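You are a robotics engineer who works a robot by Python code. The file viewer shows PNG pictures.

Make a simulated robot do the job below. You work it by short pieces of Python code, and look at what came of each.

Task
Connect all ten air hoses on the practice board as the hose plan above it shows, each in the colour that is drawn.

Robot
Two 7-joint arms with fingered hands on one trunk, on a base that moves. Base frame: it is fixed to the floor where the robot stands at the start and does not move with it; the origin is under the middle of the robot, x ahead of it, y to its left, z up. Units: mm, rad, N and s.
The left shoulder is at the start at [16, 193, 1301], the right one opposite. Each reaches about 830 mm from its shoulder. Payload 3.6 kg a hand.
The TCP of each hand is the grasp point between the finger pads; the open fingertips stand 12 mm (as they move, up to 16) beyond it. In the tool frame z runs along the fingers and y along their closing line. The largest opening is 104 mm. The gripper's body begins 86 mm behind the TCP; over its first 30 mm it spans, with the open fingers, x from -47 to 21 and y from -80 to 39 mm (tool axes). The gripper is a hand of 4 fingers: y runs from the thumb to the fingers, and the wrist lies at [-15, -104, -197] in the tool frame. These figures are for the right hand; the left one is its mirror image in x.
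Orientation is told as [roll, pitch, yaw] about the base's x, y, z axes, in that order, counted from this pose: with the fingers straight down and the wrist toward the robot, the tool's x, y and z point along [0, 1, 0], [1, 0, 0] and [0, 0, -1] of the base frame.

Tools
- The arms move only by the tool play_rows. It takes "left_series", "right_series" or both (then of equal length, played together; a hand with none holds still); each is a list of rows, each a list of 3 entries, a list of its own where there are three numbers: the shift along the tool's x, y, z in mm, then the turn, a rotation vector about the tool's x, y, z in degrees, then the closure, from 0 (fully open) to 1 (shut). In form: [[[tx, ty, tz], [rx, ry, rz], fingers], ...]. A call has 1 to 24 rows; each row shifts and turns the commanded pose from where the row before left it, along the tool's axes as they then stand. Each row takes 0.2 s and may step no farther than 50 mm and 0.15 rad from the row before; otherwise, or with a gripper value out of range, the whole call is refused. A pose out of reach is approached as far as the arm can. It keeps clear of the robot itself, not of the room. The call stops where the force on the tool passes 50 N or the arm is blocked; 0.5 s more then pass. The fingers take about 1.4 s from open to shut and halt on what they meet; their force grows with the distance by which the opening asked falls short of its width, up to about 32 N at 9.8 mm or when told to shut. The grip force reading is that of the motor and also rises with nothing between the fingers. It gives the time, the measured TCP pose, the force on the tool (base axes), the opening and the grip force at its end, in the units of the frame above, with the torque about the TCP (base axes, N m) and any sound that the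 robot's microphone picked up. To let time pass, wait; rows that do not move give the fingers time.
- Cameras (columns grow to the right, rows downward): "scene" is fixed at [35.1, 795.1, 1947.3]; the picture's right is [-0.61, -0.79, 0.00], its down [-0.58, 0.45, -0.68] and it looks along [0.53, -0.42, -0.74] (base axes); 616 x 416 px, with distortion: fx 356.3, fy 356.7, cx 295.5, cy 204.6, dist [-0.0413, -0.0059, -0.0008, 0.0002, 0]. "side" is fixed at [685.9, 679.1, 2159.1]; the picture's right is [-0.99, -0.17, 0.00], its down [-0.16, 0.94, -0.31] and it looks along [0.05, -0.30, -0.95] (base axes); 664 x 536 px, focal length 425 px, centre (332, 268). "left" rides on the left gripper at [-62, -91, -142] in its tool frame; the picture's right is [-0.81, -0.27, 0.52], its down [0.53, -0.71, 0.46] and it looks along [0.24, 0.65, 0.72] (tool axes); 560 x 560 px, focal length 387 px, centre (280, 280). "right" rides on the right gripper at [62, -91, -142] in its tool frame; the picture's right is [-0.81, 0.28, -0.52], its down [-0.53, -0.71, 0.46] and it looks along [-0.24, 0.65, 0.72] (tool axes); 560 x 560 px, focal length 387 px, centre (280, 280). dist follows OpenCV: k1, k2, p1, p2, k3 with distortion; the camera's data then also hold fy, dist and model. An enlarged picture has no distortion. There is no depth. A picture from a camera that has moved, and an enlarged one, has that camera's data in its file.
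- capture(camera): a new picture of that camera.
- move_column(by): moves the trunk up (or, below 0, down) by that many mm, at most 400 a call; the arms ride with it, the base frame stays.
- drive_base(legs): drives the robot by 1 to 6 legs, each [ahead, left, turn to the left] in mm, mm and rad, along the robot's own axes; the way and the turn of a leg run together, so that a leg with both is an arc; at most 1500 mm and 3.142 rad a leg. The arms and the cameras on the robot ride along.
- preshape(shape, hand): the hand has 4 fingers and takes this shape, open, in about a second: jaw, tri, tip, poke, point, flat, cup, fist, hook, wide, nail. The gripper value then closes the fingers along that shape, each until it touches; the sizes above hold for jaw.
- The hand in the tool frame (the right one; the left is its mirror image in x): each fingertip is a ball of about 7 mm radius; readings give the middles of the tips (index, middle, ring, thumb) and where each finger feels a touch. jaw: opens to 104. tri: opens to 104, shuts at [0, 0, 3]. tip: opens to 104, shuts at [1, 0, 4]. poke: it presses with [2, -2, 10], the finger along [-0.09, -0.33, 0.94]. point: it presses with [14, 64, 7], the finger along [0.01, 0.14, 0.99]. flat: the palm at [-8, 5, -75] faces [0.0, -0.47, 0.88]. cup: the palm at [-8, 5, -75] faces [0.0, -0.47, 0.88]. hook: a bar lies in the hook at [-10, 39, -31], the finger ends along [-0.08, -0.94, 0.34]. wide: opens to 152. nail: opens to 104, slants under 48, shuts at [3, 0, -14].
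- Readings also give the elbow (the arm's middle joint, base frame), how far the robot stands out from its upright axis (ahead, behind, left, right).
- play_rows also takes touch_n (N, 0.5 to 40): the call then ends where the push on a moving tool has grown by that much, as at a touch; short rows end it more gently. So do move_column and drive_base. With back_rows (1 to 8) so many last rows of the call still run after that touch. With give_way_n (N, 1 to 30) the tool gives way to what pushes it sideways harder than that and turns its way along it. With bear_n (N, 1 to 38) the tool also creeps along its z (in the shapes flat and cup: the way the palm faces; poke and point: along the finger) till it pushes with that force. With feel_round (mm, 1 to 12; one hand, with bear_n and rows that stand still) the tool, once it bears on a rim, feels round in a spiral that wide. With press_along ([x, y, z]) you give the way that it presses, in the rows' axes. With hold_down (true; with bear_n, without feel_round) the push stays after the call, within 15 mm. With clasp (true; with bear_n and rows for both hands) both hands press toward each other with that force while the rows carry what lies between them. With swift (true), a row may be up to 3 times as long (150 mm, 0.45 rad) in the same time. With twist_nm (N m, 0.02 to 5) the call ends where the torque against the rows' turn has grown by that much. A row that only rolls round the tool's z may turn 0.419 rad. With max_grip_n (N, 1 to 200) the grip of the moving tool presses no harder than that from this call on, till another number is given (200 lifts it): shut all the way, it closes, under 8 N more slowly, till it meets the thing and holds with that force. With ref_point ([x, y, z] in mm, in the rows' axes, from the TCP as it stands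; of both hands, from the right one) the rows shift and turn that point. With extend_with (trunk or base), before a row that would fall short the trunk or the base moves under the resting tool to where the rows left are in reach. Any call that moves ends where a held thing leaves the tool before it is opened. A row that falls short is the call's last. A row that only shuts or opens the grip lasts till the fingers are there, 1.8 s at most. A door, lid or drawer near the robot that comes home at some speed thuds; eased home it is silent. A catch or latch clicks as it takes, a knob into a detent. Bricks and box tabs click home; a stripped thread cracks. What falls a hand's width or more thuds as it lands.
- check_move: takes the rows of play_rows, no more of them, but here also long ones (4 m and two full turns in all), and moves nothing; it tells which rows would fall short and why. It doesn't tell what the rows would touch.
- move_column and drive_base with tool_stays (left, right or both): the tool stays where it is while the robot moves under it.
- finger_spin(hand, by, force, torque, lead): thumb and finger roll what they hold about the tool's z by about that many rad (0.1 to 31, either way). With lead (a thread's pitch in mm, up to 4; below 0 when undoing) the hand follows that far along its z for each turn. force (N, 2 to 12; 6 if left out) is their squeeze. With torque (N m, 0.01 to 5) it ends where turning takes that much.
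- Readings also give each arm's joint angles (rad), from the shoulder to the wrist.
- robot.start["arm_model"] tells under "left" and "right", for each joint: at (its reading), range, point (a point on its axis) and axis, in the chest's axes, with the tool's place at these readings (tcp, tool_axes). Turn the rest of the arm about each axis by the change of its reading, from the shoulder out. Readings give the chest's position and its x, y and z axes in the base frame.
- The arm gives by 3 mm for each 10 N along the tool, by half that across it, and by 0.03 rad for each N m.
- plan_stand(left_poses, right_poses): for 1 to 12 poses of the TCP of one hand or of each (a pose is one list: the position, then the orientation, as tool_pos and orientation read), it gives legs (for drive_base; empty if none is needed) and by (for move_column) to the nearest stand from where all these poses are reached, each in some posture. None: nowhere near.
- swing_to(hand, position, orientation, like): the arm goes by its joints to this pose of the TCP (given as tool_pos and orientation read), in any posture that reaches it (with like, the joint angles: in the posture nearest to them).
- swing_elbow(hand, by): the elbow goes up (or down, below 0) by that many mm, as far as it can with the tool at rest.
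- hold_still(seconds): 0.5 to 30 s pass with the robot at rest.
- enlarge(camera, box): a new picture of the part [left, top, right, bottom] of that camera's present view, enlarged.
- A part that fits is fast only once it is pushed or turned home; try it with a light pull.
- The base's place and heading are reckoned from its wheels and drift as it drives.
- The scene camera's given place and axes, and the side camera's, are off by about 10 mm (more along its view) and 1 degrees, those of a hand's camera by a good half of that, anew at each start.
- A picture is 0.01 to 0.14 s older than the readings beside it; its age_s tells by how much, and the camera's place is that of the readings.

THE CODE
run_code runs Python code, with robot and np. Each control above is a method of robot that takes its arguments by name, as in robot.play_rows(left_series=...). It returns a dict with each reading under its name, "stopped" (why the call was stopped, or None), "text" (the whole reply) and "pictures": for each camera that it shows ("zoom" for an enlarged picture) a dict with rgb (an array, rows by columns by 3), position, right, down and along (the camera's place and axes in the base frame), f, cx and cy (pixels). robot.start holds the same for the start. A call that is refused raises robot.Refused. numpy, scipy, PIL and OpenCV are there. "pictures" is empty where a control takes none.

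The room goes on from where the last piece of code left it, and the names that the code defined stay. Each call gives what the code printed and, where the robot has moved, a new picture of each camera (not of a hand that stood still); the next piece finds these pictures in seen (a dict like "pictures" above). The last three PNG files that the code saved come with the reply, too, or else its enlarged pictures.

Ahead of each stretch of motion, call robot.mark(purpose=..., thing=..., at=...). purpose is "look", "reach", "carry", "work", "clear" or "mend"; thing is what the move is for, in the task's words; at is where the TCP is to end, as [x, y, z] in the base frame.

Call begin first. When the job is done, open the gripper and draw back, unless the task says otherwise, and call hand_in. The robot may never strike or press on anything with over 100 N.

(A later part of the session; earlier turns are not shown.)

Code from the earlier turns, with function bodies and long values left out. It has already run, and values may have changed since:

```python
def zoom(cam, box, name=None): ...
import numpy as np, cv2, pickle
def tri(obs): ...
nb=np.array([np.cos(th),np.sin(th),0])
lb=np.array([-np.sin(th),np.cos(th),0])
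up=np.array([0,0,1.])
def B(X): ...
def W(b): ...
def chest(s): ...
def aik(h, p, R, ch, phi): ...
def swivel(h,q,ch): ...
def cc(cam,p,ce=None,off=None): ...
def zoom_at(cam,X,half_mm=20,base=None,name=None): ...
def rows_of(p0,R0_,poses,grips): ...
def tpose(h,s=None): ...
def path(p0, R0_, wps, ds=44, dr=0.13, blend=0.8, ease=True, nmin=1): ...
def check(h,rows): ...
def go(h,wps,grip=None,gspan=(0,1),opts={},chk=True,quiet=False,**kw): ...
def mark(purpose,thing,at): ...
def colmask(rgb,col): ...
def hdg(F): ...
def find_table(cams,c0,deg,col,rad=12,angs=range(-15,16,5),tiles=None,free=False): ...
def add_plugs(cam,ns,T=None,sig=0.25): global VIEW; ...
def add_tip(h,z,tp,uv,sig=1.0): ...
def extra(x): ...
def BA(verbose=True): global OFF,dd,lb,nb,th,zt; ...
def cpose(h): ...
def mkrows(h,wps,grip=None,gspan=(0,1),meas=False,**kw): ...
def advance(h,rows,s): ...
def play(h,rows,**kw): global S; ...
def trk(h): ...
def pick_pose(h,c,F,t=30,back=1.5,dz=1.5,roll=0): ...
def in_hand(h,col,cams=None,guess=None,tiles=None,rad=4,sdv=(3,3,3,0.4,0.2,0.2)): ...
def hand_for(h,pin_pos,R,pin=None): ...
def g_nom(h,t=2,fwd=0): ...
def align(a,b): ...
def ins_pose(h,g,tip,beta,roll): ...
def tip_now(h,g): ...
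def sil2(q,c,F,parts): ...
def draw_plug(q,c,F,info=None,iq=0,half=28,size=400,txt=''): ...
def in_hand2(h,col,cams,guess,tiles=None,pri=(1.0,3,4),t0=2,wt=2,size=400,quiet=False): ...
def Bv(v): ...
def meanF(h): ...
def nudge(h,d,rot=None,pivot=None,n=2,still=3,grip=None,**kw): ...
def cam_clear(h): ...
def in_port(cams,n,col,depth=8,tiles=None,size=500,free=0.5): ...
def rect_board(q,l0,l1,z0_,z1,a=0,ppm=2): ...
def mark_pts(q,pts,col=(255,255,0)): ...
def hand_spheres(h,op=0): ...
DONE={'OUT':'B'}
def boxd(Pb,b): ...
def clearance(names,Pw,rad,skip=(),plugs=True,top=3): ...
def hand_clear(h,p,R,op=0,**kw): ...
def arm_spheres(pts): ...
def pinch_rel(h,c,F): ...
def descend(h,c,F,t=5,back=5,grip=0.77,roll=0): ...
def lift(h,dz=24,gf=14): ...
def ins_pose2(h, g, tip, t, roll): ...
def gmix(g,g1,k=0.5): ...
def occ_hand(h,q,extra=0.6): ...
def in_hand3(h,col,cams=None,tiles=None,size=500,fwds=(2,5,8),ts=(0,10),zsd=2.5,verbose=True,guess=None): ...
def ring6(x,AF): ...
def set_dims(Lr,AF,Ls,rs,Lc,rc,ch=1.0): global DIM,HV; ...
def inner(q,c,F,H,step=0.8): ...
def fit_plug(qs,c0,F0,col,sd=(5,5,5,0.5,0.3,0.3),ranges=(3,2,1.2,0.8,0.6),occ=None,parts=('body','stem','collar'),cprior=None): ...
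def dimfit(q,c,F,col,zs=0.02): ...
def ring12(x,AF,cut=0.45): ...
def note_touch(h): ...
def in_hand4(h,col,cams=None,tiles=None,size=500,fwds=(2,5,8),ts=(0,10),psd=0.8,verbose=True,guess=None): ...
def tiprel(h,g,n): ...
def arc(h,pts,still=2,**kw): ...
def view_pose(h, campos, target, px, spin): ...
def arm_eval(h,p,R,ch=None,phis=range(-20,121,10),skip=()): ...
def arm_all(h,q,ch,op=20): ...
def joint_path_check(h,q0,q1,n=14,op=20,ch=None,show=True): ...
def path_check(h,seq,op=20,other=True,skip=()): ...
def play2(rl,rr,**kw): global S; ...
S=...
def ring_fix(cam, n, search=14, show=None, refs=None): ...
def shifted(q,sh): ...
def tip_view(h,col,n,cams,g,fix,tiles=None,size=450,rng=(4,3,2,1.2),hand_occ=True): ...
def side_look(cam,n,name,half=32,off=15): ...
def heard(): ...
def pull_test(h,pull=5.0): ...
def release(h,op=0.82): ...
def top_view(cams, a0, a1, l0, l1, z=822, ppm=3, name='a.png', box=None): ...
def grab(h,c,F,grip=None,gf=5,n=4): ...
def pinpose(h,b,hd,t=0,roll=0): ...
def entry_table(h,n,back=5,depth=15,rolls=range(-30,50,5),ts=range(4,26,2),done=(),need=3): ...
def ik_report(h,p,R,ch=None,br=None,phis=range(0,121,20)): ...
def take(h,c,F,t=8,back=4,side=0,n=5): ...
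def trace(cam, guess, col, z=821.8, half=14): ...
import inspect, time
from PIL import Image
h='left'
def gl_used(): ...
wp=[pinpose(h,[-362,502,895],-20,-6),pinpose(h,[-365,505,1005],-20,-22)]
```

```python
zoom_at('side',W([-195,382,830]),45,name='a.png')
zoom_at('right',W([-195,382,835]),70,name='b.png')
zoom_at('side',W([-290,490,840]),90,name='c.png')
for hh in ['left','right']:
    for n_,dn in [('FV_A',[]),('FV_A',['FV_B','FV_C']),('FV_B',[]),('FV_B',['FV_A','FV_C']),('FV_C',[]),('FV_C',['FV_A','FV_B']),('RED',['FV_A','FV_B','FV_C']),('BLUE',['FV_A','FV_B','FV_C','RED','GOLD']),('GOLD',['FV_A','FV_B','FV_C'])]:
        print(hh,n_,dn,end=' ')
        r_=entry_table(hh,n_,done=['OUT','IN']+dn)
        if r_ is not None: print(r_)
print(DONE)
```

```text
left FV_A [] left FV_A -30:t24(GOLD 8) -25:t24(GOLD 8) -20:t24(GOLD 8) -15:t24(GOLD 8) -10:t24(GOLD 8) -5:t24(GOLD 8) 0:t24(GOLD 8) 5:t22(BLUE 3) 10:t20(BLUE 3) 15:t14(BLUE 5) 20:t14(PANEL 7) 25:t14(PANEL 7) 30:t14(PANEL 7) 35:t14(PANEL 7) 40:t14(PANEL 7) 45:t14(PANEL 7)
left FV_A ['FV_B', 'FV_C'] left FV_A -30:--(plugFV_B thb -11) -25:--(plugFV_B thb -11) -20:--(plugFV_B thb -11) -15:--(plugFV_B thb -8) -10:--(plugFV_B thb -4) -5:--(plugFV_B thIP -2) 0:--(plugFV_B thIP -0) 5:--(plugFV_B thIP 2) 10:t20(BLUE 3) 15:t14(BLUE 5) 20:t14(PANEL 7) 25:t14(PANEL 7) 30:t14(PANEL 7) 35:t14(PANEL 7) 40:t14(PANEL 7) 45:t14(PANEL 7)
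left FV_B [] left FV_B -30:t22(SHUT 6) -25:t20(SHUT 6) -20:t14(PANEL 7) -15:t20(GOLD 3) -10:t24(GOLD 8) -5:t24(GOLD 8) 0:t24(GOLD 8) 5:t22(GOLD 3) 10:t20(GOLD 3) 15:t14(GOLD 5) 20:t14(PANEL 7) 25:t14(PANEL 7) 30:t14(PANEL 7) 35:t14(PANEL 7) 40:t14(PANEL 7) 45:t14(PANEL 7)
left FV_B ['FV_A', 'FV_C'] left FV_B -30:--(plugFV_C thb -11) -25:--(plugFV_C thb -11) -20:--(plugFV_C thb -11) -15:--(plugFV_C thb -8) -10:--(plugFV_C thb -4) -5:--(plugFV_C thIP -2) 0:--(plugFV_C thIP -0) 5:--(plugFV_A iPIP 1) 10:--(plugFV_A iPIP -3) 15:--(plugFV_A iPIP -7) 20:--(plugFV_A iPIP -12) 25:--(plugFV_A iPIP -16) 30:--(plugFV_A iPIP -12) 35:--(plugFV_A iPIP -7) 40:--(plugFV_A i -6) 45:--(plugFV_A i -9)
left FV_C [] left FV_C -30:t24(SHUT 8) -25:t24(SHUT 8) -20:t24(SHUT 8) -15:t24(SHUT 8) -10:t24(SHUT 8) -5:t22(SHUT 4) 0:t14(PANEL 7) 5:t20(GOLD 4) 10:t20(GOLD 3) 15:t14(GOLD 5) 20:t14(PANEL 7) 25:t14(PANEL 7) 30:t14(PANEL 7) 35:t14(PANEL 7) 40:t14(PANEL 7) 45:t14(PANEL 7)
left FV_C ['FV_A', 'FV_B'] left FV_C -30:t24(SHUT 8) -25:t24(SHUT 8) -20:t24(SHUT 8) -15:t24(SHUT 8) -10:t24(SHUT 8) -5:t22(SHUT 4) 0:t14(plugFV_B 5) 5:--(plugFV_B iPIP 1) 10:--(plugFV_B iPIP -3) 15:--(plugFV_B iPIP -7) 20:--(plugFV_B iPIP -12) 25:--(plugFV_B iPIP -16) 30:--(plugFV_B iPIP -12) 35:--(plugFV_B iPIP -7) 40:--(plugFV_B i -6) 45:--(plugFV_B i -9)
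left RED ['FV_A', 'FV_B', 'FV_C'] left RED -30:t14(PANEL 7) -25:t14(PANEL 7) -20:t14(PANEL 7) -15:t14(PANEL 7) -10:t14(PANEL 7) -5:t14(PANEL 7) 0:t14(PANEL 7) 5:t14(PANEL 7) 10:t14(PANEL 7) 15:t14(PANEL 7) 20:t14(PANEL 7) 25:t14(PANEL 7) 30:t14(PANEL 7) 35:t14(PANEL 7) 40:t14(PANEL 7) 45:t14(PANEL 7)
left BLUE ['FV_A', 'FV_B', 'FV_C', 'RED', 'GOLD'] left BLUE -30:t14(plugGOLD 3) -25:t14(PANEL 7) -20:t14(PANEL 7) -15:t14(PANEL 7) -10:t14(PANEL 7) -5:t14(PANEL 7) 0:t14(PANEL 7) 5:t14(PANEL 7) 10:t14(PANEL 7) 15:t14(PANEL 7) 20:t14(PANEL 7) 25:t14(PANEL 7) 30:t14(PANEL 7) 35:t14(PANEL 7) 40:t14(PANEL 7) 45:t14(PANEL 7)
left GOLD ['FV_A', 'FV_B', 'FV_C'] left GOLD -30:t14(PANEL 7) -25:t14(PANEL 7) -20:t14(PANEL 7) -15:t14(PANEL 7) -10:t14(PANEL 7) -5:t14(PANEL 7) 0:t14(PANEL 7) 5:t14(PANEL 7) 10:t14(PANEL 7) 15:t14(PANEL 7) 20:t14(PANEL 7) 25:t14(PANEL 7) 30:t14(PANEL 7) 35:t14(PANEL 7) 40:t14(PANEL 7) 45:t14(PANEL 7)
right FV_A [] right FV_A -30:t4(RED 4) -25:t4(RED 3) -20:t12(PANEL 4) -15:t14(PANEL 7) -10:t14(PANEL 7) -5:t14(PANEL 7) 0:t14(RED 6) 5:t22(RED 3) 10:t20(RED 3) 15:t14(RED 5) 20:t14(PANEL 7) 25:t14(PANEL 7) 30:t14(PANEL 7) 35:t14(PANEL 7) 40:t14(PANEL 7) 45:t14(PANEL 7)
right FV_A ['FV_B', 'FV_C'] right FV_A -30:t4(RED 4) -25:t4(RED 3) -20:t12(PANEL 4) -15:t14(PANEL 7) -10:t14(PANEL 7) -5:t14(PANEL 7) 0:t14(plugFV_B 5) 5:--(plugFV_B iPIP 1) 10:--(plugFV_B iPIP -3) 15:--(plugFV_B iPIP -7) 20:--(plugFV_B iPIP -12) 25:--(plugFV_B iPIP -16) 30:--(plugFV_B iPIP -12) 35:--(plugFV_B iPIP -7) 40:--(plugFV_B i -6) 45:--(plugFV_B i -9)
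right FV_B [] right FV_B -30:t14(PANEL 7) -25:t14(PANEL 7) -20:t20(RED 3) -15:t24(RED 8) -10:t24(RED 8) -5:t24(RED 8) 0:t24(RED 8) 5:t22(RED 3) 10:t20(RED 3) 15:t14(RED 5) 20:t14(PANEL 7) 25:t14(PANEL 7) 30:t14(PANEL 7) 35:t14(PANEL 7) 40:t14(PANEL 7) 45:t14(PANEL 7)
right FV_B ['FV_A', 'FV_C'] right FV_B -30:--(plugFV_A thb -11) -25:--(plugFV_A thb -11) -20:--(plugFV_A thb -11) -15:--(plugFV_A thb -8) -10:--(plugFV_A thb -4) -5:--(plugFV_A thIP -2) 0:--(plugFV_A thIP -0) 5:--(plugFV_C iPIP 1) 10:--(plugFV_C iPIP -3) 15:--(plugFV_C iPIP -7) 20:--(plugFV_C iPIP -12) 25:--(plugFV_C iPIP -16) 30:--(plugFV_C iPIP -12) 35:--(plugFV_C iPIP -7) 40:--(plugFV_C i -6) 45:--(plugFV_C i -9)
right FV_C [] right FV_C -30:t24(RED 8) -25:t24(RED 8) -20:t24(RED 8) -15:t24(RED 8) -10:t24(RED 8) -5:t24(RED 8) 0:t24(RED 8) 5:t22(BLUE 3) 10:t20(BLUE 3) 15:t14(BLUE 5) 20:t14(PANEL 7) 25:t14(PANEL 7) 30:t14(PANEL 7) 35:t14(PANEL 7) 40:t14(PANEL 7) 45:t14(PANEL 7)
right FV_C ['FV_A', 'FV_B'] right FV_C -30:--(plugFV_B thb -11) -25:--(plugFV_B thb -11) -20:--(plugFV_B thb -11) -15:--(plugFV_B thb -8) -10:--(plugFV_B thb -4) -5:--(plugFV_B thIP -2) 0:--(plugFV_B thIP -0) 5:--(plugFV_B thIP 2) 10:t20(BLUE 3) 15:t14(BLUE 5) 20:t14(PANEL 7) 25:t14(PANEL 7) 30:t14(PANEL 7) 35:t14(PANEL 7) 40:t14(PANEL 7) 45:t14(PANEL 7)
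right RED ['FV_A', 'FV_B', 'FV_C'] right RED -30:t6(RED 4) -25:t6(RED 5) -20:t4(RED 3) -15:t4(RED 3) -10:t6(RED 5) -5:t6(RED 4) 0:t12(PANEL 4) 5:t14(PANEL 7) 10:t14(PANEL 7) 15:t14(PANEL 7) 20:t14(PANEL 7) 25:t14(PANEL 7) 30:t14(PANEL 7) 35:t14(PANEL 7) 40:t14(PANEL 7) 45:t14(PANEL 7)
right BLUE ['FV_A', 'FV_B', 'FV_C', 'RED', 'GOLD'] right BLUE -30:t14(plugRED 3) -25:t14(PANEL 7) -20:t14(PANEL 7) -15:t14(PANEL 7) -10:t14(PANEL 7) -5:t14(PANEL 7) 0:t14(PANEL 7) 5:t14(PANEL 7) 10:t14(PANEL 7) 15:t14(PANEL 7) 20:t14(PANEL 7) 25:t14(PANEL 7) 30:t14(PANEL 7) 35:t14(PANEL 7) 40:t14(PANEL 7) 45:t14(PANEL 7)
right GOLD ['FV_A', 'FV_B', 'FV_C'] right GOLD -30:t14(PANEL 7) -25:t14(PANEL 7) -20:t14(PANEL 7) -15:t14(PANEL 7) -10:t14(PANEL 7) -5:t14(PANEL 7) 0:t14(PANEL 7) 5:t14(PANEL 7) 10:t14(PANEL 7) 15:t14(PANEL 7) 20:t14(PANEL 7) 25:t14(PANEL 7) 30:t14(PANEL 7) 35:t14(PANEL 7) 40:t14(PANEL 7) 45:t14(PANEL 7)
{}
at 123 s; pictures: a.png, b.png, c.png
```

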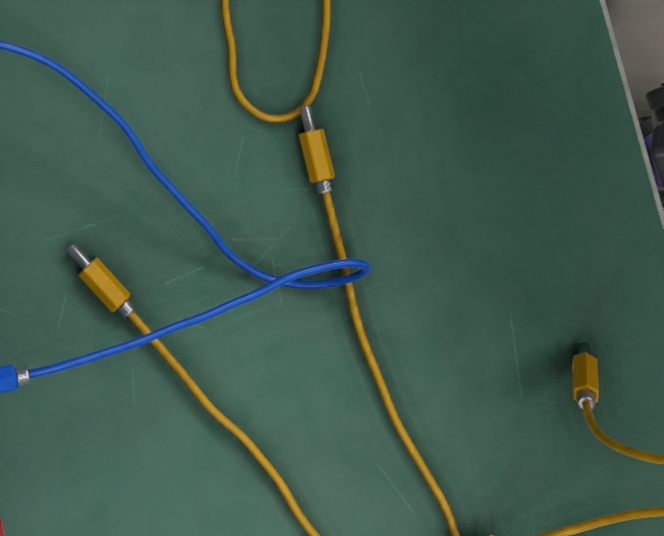

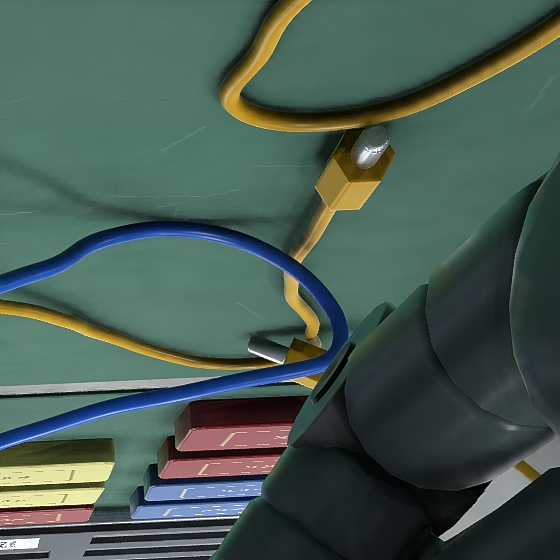

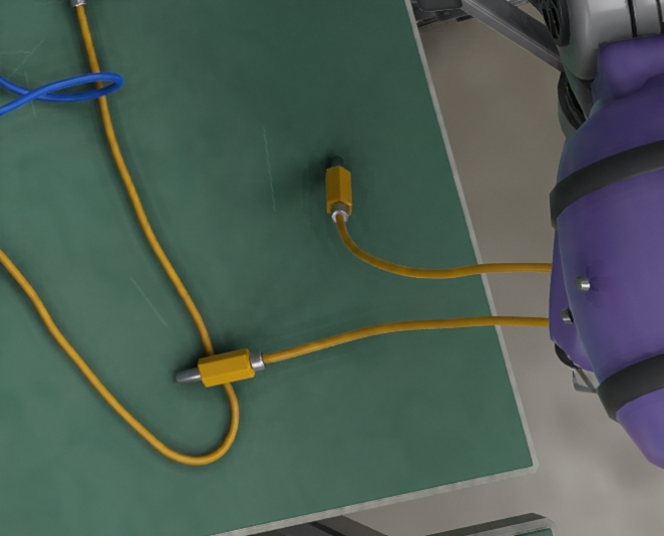

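```python
DONE.update({'OUT':1,'IN':1}) if isinstance(DONE,dict) else None
print(DONE)
print(robot.start['arm_model']['left']['range'])
import itertools
for (b,hd_,t_,ro) in [([-325,440,1045],-75,-10,0),([-325,440,1045],-75,-10,20),([-325,440,1045],-75,-10,-20),([-300,440,1060],-75,-10,-20),([-300,440,1060],-75,-10,20),([-290,420,1110],-70,0,-20),([-290,420,1110],-70,0,20),([-290,400,1110],-80,10,0)]:
    wp=[pinpose(h,b,hd_,t_,ro)]
    rws=mkrows(h,wp,ds=20)[0]
    ok,tx=check(h,rws)
    print(b,hd_,t_,ro,ok,tx[:170].replace('\n',' '), np.round([wp[-1][1][:,2]@nb,wp[-1][1][:,2]@lb,wp[-1][1][2,2]],2))
```

```text
{'OUT': 1, 'IN': 1}
[[-1.15192, 2.96706], [-0.40143, 2.56563], [-2.56563, 2.56563], [0.03491, 2.51327], [-2.86234, 2.86234], [-2.00713, 2.00713], [-3.00197, 3.00197]]
[-325, 440, 1045] -75 -10 0 False left hand would fall short: row 2, 3, 4, 5, 6, 7, 8 (row 2: joint 4, 6 at its end (1 is at the shoulder); short by 10.0 mm and 0.122 rad; the last pose is in reach with t [-0.04  0.17 -0.98]
[-325, 440, 1045] -75 -10 20 False left hand would fall short: row 2, 3, 4, 5, 6, 7 (row 2: joint 4 at its end (1 is at the shoulder); short by 5.0 mm and 0.07 rad; the last pose is in reach with the trunk [-0.37  0.08 -0.93]
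[-325, 440, 1045] -75 -10 -20 False left hand would fall short: row 2, 3, 4, 5, 6, 7, 8, 9 (row 2: joint 4, 6 at its end (1 is at the shoulder); short by 9.0 mm and 0.122 rad; the last pose is in reach with [ 0.28  0.25 -0.93]
[-300, 440, 1060] -75 -10 -20 False left hand would fall short: row 2, 3, 4, 5, 6, 7, 8, 9 (row 2: joint 4, 6 at its end (1 is at the shoulder); short by 11.0 mm and 0.105 rad; the last pose is in reach wit [ 0.28  0.25 -0.93]
[-300, 440, 1060] -75 -10 20 False left hand would fall short: row 2, 3, 4, 6 (row 2: joint 4 at its end (1 is at the shoulder); short by 6.0 mm and 0.052 rad; the last pose is in reach with the trunk move [-0.37  0.08 -0.93]
[-290, 420, 1110] -70 0 -20 False left hand would fall short: row 2, 3, 4, 5, 6, 7, 8, 9 (row 2: joint 4, 6 at its end (1 is at the shoulder); short by 18.0 mm and 0.122 rad; the last pose is in reach wit [ 0.32  0.12 -0.94]
[-290, 420, 1110] -70 0 20 False left hand would fall short: row 2, 3, 4, 5, 7 (row 2: joint 4, 6 at its end (1 is at the shoulder); short by 17.0 mm and 0.105 rad; the last pose is in reach with the tru [-0.32 -0.12 -0.94]
[-290, 400, 1110] -80 10 0 False left hand would fall short: row 2, 3, 4, 5, 6, 7, 8, 9, 10 (row 2: joint 4, 6 at its end (1 is at the shoulder); short by 17.0 mm and 0.122 rad; the last pose is in reach [ 0.03 -0.17 -0.98]
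at 123 s; pictures: scene, side
```

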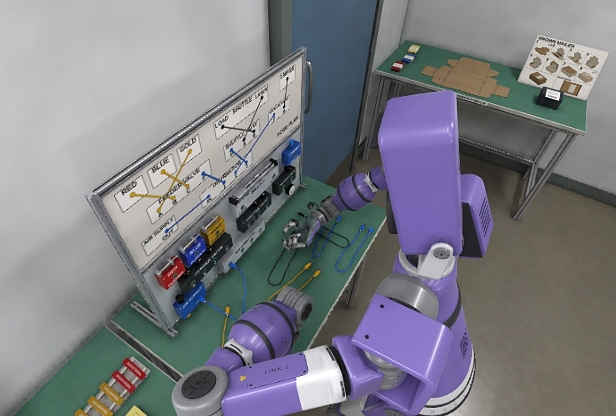

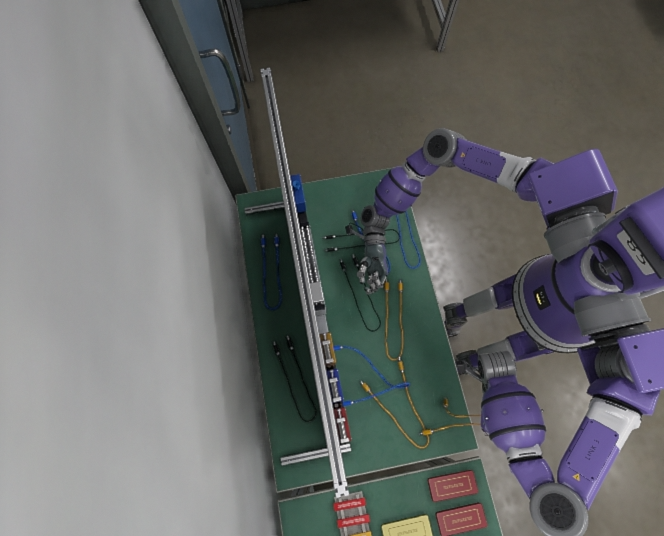

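```python
_ch=chest(S)
_p,_R=tpose('left')
print(aik('left',_p,_R,_ch,60))
print(arm_eval('left',_p,_R))
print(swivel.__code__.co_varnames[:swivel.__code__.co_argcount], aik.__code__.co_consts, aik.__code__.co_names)
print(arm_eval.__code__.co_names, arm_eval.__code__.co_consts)
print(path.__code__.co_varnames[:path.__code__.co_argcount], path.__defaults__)
```

```text
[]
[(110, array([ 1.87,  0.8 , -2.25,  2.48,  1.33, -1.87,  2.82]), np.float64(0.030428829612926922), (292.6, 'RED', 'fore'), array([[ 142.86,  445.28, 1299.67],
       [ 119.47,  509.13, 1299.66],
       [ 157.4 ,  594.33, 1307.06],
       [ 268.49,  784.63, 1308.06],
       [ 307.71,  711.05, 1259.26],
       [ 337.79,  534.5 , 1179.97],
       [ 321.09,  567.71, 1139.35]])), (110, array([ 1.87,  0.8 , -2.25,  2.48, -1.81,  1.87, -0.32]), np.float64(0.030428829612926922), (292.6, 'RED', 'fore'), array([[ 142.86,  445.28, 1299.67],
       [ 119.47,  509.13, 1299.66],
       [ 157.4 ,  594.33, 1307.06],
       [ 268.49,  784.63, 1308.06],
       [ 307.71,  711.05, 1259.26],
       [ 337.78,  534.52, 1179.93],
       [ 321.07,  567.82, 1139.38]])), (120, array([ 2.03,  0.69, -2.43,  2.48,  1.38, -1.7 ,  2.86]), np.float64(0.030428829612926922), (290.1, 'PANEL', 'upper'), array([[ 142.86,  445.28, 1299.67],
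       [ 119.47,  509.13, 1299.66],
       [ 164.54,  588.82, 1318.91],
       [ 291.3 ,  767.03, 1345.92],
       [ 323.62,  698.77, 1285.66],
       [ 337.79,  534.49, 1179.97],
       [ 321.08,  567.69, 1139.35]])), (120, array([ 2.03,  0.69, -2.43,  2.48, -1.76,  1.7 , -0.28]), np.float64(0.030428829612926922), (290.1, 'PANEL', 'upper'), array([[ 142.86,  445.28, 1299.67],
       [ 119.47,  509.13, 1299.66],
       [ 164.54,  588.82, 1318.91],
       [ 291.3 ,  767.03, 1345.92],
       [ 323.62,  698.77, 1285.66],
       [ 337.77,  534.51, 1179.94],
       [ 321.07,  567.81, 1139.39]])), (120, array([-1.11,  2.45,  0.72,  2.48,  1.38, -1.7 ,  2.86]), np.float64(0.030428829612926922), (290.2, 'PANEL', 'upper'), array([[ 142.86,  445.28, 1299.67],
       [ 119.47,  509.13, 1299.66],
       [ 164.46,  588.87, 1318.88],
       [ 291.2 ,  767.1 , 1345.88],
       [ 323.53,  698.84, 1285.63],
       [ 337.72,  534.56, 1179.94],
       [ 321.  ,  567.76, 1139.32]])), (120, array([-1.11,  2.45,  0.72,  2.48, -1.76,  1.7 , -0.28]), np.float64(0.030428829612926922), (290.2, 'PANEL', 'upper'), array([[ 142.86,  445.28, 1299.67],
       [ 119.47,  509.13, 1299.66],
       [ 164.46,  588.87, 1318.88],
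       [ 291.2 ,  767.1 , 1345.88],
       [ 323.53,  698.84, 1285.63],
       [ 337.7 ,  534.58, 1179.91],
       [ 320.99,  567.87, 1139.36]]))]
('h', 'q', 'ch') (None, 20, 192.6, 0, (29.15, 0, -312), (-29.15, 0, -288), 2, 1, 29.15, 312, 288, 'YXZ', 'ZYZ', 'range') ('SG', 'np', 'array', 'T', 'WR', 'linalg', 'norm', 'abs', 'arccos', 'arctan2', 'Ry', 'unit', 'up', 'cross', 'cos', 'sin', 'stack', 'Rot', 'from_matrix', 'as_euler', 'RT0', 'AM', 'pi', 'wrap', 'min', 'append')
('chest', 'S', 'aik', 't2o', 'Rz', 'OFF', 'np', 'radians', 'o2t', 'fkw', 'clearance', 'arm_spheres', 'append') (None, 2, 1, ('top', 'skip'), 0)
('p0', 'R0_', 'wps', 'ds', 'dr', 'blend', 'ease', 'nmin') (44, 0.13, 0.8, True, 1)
at 123 s; pictures: none, as the robot has not moved
```

```python
def margin(h,p,R,ch=None,phis=range(0,121,10),qref=None,full=False):
    # best joint margin over swivel, on the wrist branch of the present posture
    if qref is None: qref=np.array(S[h+'_joint angles'])
    res=arm_eval(h,p,R,ch,phis)
    res=[x for x in res if np.sign(x[1][5])==np.sign(qref[5]) and np.sign(x[1][2])==np.sign(qref[2])]
    if not res: return None
    if full: return res
    b=max(res,key=lambda x:min(x[2],0.3)-abs(x[0]-70)*1e-4)
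    return (b[0],np.round(b[1],2).tolist(),round(float(b[2]),2),b[3],[x[0] for x in res][0],[x[0] for x in res][-1])
for (b,hd_,t_,ro) in [([-330,420,1015],-25,-22,0),([-320,400,1030],-40,-22,0),([-320,400,1030],-60,-22,10),([-320,380,1030],-75,-15,15),([-320,400,1030],-75,-15,20),([-320,440,960],-85,-10,15),([-320,440,960],-85,-10,0),([-320,490,900],-90,0,0),([-320,490,900],-90,0,10),([-320,545,830],-90,0,0)]:
    print(b,hd_,t_,ro,margin(h,*pinpose(h,b,hd_,t_,ro)))
```

```text
[-330, 420, 1015] -25 -22 0 (110, [1.88, 0.47, -2.12, 2.32, 1.53, -1.84, 2.86], 0.14, (240.3, 'PANEL', 'upper'), 100, 120)
[-320, 400, 1030] -40 -22 0 (120, [2.05, 0.31, -2.22, 2.37, 1.51, -1.71, 2.73], 0.15, (232.0, 'PANEL', 'upper'), 110, 120)
[-320, 400, 1030] -60 -22 10 (100, [1.79, 0.59, -1.94, 2.47, 1.22, -1.91, 2.27], 0.04, (259.8, 'PANEL', 'upper'), 100, 120)
[-320, 380, 1030] -75 -15 15 None
[-320, 400, 1030] -75 -15 20 None
[-320, 440, 960] -85 -10 15 None
[-320, 440, 960] -85 -10 0 None
[-320, 490, 900] -90 0 0 (70, [-0.42, 0.87, -0.12, 2.42, 0.14, -1.05, 0.79], 0.1, (212.7, 'BOXES', 'fore'), 60, 120)
[-320, 490, 900] -90 0 10 (70, [-0.24, 0.95, -0.2, 2.39, 0.37, -1.24, 0.79], 0.12, (211.6, 'BOXES', 'fore'), 50, 120)
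[-320, 545, 830] -90 0 0 (80, [-0.48, 0.83, -0.06, 2.13, 0.19, -0.74, 0.67], 0.39, (149.3, 'BOXES', 'fore'), 80, 120)
at 123 s; pictures: none, as the robot has not moved
```

```python
for (b,hd_,t_,ro) in [([-320,380,1060],-35,-22,0),([-310,340,1110],-40,-22,0),([-310,340,1110],-40,-10,0),([-310,340,1110],-40,0,0),([-310,340,1110],-55,-15,0),([-310,340,1110],-55,-15,15),([-310,340,1110],-55,-15,-15),([-320,400,1030],-55,-22,0),([-325,440,970],-55,-22,0),([-330,490,900],-55,-15,0),([-335,540,832],-55,0,0),([-335,540,832],-55,-10,0)]:
    print(b,hd_,t_,ro,margin(h,*pinpose(h,b,hd_,t_,ro)))
```

```text
[-320, 380, 1060] -35 -22 0 (120, [2.11, 0.28, -2.13, 2.32, 1.68, -1.73, 2.76], 0.19, (235.0, 'PANEL', 'upper'), 110, 120)
[-310, 340, 1110] -40 -22 0 (120, [2.19, 0.2, -1.98, 2.25, 1.81, -1.8, 2.65], 0.2, (241.7, 'PANEL', 'upper'), 110, 120)
[-310, 340, 1110] -40 -10 0 (120, [2.23, 0.26, -1.97, 2.4, 1.69, -1.73, 2.82], 0.12, (248.5, 'PANEL', 'upper'), 110, 120)
[-310, 340, 1110] -40 0 0 None
[-310, 340, 1110] -55 -15 0 (110, [2.07, 0.31, -1.85, 2.44, 1.55, -1.91, 2.6], 0.07, (235.4, 'PANEL', 'upper'), 110, 120)
[-310, 340, 1110] -55 -15 15 (100, [1.96, 0.51, -1.71, 2.39, 1.59, -1.86, 2.34], 0.12, (249.1, 'PANEL', 'upper'), 100, 120)
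[-310, 340, 1110] -55 -15 -15 (120, [2.15, 0.07, -1.99, 2.45, 1.57, -1.97, 2.86], 0.04, (234.3, 'PANEL', 'upper'), 120, 120)
[-320, 400, 1030] -55 -22 0 (110, [1.91, 0.4, -2.12, 2.47, 1.28, -1.9, 2.57], 0.04, (232.4, 'PANEL', 'upper'), 110, 120)
[-325, 440, 970] -55 -22 0 (110, [1.76, 0.52, -2.28, 2.45, 0.98, -1.88, 2.54], 0.07, (249.4, 'PANEL', 'upper'), 110, 120)
[-330, 490, 900] -55 -15 0 (100, [1.33, 0.91, -2.12, 2.38, 0.38, -1.85, 2.24], 0.13, (217.8, 'TABLE', 'fore'), 0, 120)
[-335, 540, 832] -55 0 0 (70, [-0.34, 0.83, -0.34, 2.22, -0.21, -1.25, 1.47], 0.29, (164.8, 'TABLE', 'fore'), 40, 120)
[-335, 540, 832] -55 -10 0 (70, [-0.09, 0.91, -0.63, 2.2, -0.18, -1.51, 1.52], 0.31, (156.3, 'TABLE', 'fore'), 20, 120)
at 123 s; pictures: none, as the robot has not moved
```

```python
wp=[pinpose(h,[-335,430,1040],-26,-23),pinpose(h,[-305,330,1110],-45,-23)]
mark('mend','yellow hose',wp[-1][0])
go(h,wp,ds=20)
top_view(['side'],-420,0,200,620,ppm=2.0,name='a.png')
```

```text
left t 125.6 tcp [-310.63  335.56 1098.2 ] F(a,l,z) [-0.38  0.99 -0.6 ] w 0.0 gf 8.1 tips [-5.2, 4.3, -14.0] [-3.8, -8.2, -15.4] q [ 2.23  0.16 -1.99  2.24  1.79 -1.79  2.57] el [-279.  463. 1424.] stopped: None
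   | left joints allow a turn about the tool's z of: [5.236, -1.222]
   rows 12 err [ 0.3 -0.2  0.5] [ 0.14  0.16 -0.45]
at 126 s; pictures: scene, left, side, a.png
```

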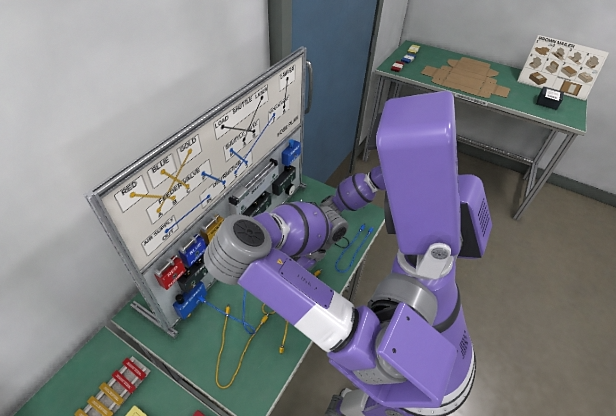

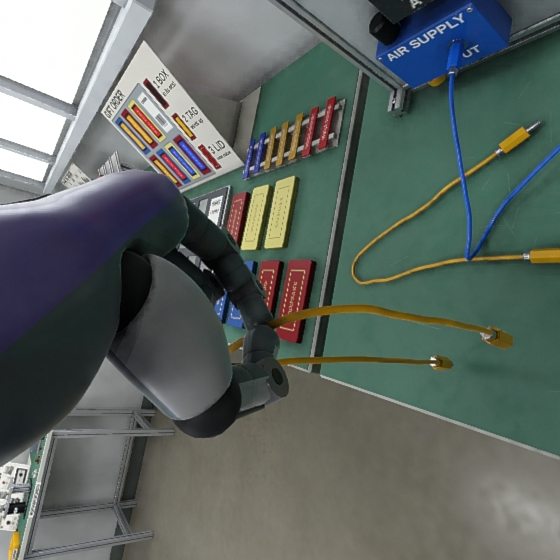

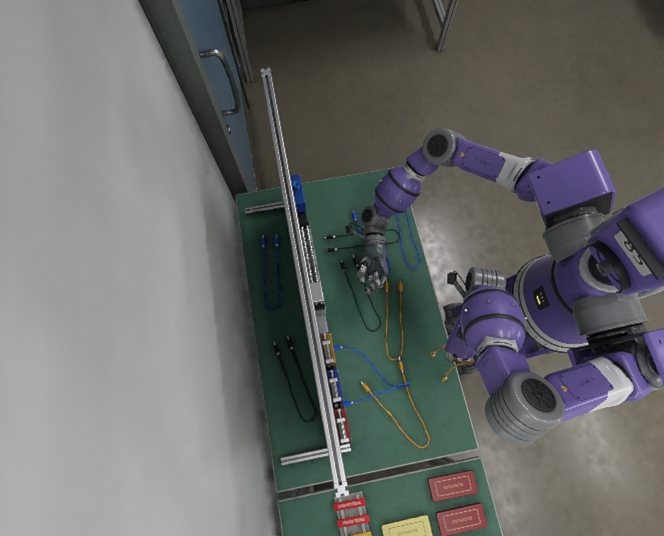

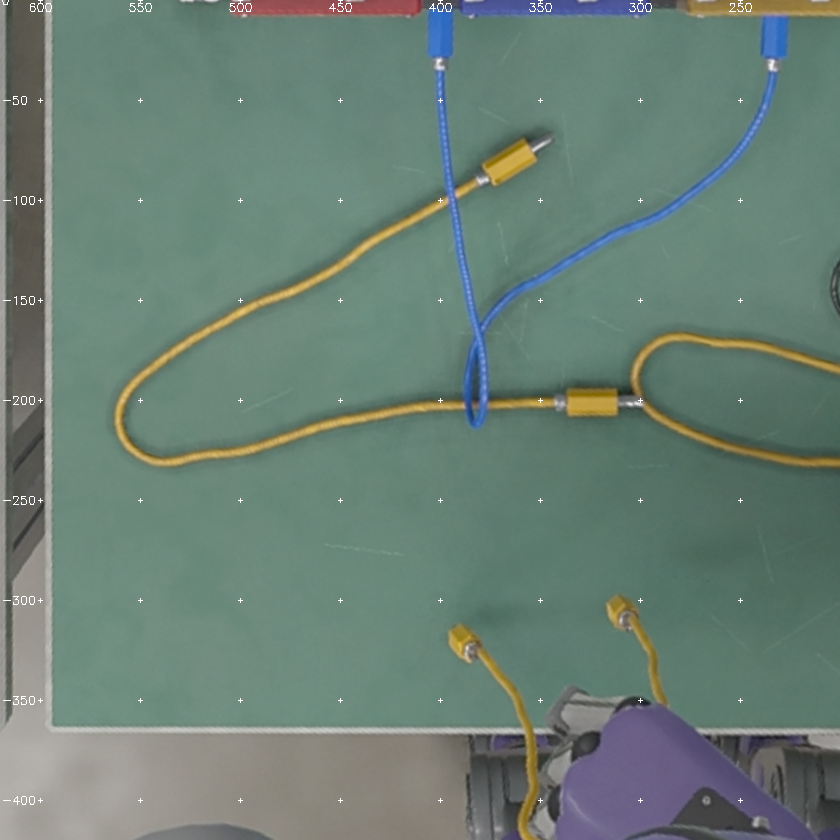

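```python
qs={c_:cc(c_,seen[c_]) for c_ in ['side','left','scene']}
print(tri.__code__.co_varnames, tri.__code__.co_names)
for nm,(us,ul) in {'b':((433,353),(497,338)),'a':((444,378),(441,362))}.items():
    r_=tri([(qs['side'],*us),(qs['left'],*ul)])
    print(nm,r_ if not isinstance(r_,tuple) else (B(r_[0]),r_[1:]))
```

```text
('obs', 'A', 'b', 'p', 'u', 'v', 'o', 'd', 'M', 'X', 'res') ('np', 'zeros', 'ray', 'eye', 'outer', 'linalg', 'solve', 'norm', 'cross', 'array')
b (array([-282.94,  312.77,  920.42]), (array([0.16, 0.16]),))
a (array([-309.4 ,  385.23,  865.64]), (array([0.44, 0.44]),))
at 126 s; pictures: none, as the robot has not moved
```

```python
wp=[pinpose(h,[-335,238,1102],-45,-23),pinpose(h,[-334,258,1076],-48,-23),pinpose(h,[-296,315,1035],-52,-23),pinpose(h,[-290,420,940],-58,-20),pinpose(h,[-288,525,836],-62,-12)]
for w_ in wp: print(margin(h,*w_))
rws=mkrows(h,wp,ds=25)[0]; print(len(rws),check(h,rws))
```

```text
(120, [2.16, -0.14, -1.88, 2.03, 1.91, -1.83, 2.68], 0.18, (240.5, 'PANEL', 'upper'), 110, 120)
(120, [2.12, -0.11, -1.95, 2.1, 1.81, -1.78, 2.69], 0.23, (234.1, 'PANEL', 'upper'), 110, 120)
(120, [2.05, 0.06, -2.11, 2.18, 1.55, -1.74, 2.57], 0.27, (221.3, 'PANEL', 'upper'), 110, 120)
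(110, [1.72, 0.48, -2.27, 2.31, 0.88, -1.81, 2.44], 0.2, (242.7, 'PANEL', 'upper'), 0, 120)
(70, [0.17, 0.92, -0.8, 2.14, -0.09, -1.52, 1.44], 0.37, (149.0, 'TABLE', 'fore'), 20, 120)
22 (True, 'every row is in reach\nleft fingertips at the last pose, as now bent (base frame): [[352.0, 689.0, 834.0], [346.0, 687.0, 881.0], [332.0, 694.0, 891.0], [343.0, 681.0, 835.0]]')
at 128 s; pictures: scene, side
```

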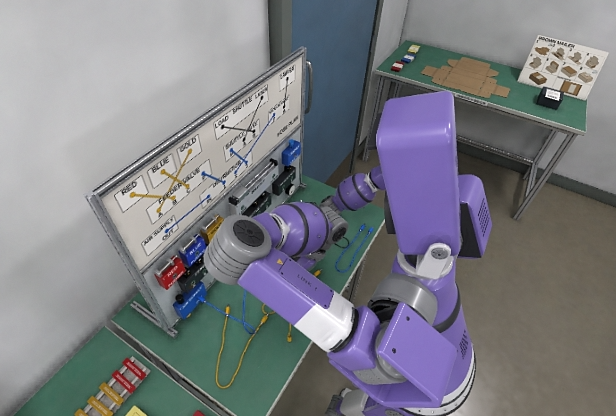

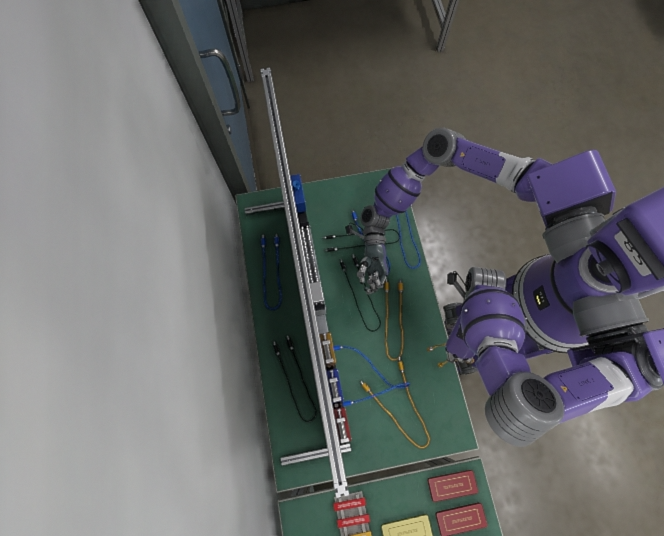

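```python
import cv2
def yblobs(pic,box,minA=25):
    rgb=pic['rgb'].astype(int)
    m=((rgb[...,0]>rgb[...,2]+45)&(rgb[...,0]>rgb[...,1]+5)).astype(np.uint8)
    mm=np.zeros_like(m); mm[box[1]:box[3],box[0]:box[2]]=m[box[1]:box[3],box[0]:box[2]]
    return mm
_t=[]
for i in range(8):
    r_=robot.capture(camera='left'); _t.append(r_['pictures']['left']['rgb'][280:420,380:560]); time.sleep(0.12)
    print(r_.get('time_s'),end=' ')
Image.fromarray(np.vstack([np.hstack(_t[:4]),np.hstack(_t[4:])])).resize((1440,560)).save('a.png')
```

```text
None None None None None None None None
at 128 s; pictures: a.png
```

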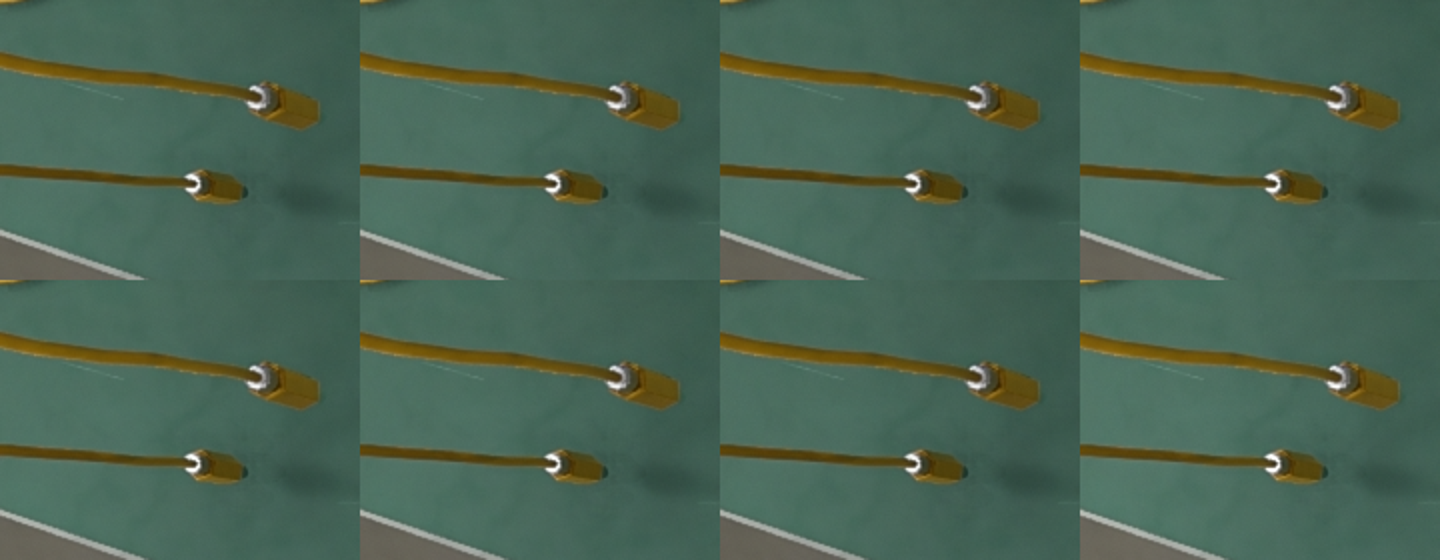

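```python
qs={c_:cc(c_,robot.capture(camera=c_)['pictures'][c_]) for c_ in ['side','left']}
for nm,(us,ul) in {'b':((431,348),(526,334)),'a':((440,364),(487.5,373))}.items():
    r_=tri([(qs['side'],*us),(qs['left'],*ul)]); print(nm,B(r_[0]),r_[1])
wp=[pinpose(h,[-335,250,1102],-45,-23),pinpose(h,[-335,266,1076],-48,-23),pinpose(h,[-300,315,1035],-52,-23),pinpose(h,[-292,420,940],-58,-20),pinpose(h,[-290,520,838],-62,-12)]
mark('mend','yellow hose',wp[-1][0])
go(h,wp,ds=24)
top_view(['side'],-420,0,200,620,ppm=2.0,name='a.png')
```

```text
b [-279.59  296.69  918.85] [1.95 1.95]
a [-310.18  343.98  861.93] [0.96 0.96]
left t 132.7 tcp [-292.79  524.5   822.3 ] F(a,l,z) [-0.54 -0.01 -0.1 ] w 0.0 gf 8.1 tips [-5.2, 4.3, -14.0] [-3.8, -8.2, -15.4] q [ 1.46  0.88 -2.39  2.14  0.25 -1.46  2.26] el [-369.  665. 1215.] stopped: None
   | left joints allow a turn about the tool's z of: [1.222, -1.222]
   rows 21 err [ 0.1 -0.6 -2.1] [-0.07  0.34 -0.46]
at 133 s; pictures: scene, left, side, a.png
```

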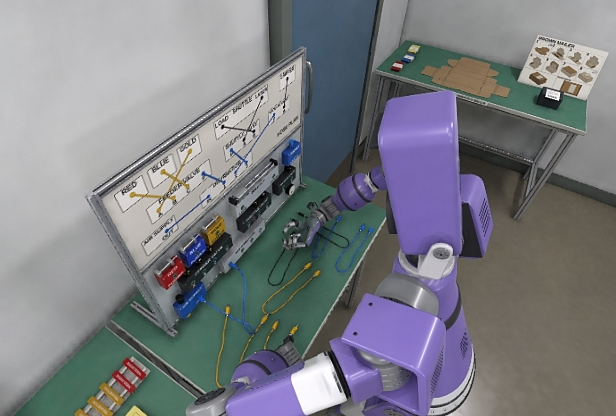

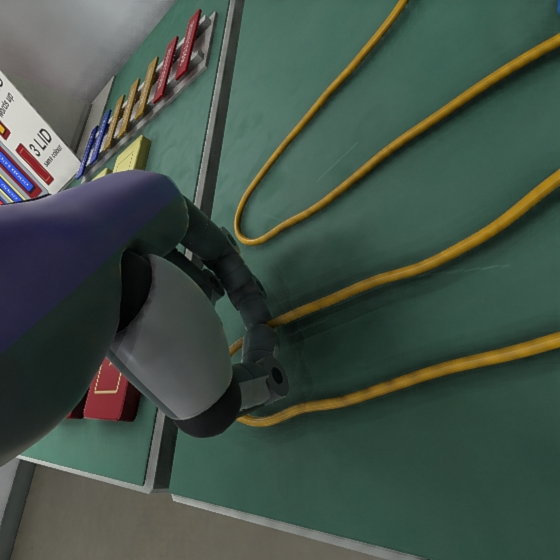

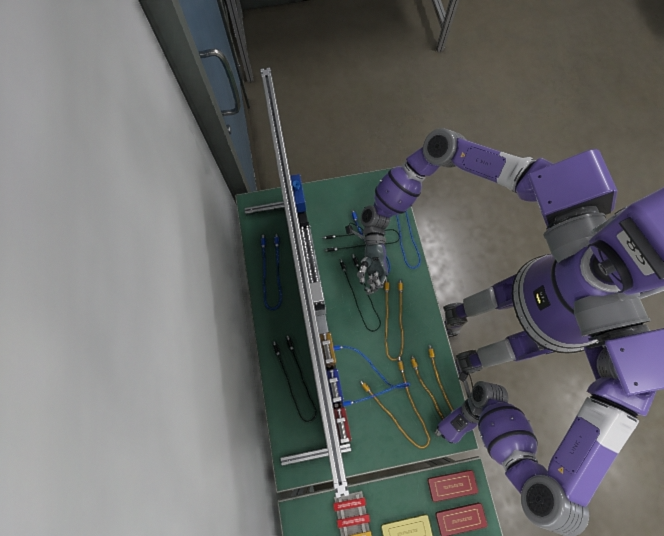

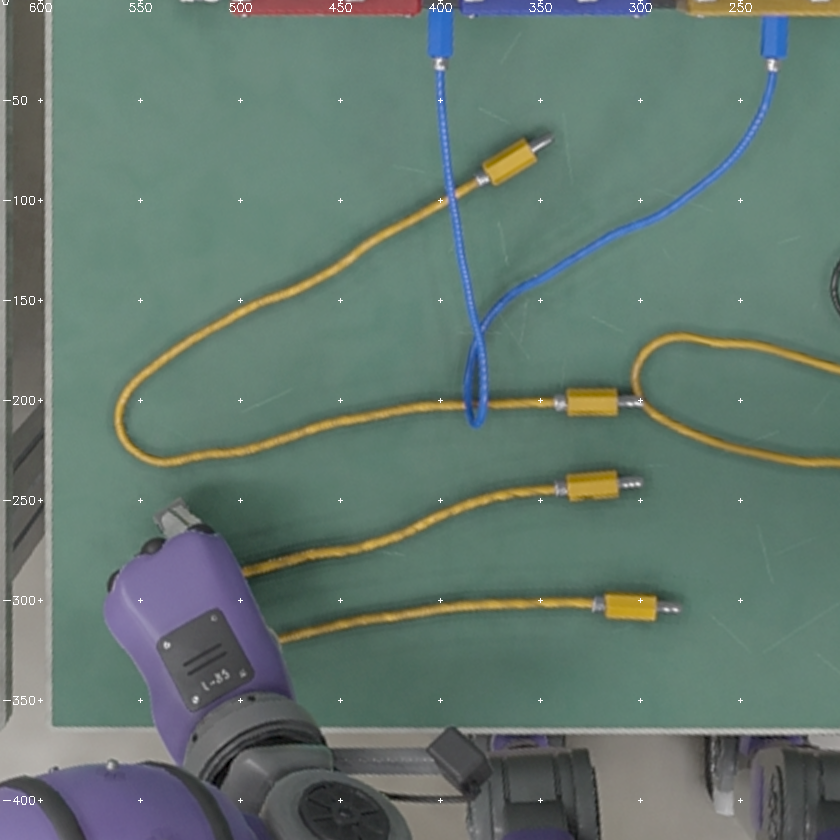

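```python
import io, contextlib
def et(hh,n_,dn,**kw):
    sv=dict(DONE)
    f_=io.StringIO()
    with contextlib.redirect_stdout(f_):
        entry_table(hh,n_,done=list(sv)+list(dn),**kw)
    DONE.clear(); DONE.update(sv)
    s_=f_.getvalue().strip()
    import re
    return [(int(a),int(b),c,int(d)) for a,b,c,d in re.findall(r'(-?\d+):t(\d+)\((\S+) (-?\d+)\)',s_)]
pairs={'A':('FV_A','GOLD'),'B':('FV_B','RED'),'C':('FV_C','BLUE')}
for perm in itertools.permutations('ABC'):
    dn=[]; out=[]
    for k_ in perm:
        for n_ in pairs[k_]:
            r_=et('left',n_,dn)
            out.append(n_+':'+(' '.join(f'{a}/{b}' for a,b,c,d in r_ if b<=18) if len(r_)<12 else 'many'))
            dn.append(n_)
    print(perm,' | '.join(out))
print(DONE)
```

```text
('A', 'B', 'C') FV_A:many | GOLD:many | FV_B: | RED:many | FV_C: | BLUE:many
('A', 'C', 'B') FV_A:many | GOLD:many | FV_C:many | BLUE:many | FV_B: | RED:many
('B', 'A', 'C') FV_B:many | RED:many | FV_A:15/14 20/14 25/14 | GOLD:many | FV_C: | BLUE:many
('B', 'C', 'A') FV_B:many | RED:many | FV_C:0/14 | BLUE:many | FV_A:15/18 20/14 25/14 | GOLD:many
('C', 'A', 'B') FV_C:many | BLUE:many | FV_A:many | GOLD:many | FV_B: | RED:many
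('C', 'B', 'A') FV_C:many | BLUE:many | FV_B: | RED:many | FV_A:15/18 20/14 25/14 | GOLD:many
{'OUT': 1, 'IN': 1}
at 133 s; pictures: none, as the robot has not moved
```

```python
for g_ in ([-122,440],[-134,457],[-147,478]):
    print(g_,trace('side',g_,'Y'))
pc_,Rc_=cpose(h)
mark('clear','yellow hose',pc_+up*30)
play(h,rows_of(pc_,Rc_,[(pc_-up*3,Rc_),(pc_-up*3,Rc_)],[0.86,0.80]))
wp=[(pc_+up*35,Rc_),pinpose(h,[-200,490,880],-62,-5),pinpose(h,[-134,459,858],-60,0)]
mark('mend','yellow hose',pinpose(h,[-134,459,827],-60,0)[0])
go(h,wp)
top_view(['left'],-300,0,330,620,ppm=3,name='a.png')
```

```text
[-122, 440] (array([-123.63,  438.79]), np.float64(126.88835309414459))
[-134, 457] (array([-135.66,  456.07]), np.float64(119.48504709714348))
[-147, 478] (array([-146.57,  478.17]), np.float64(110.26431549716284))
left t 135.7 tcp [-137.51  459.22  841.2 ] F(a,l,z) [ 0.36 -0.46 -0.1 ] w 21.2 gf 0.1 tips [-3.5, 17.9, -14.0] [-1.9, -18.1, -15.1] q [ 1.38  0.77 -1.96  1.79  0.42 -1.23  2.03] el [-343.  635. 1197.] stopped: None
   | left joints allow a turn about the tool's z of: [6.283, -1.92]
   rows 7 err [-1.2 -2.8 -2.3] [ 0.24  0.1  -0.52]
at 136 s; pictures: scene, left, side, a.png
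```

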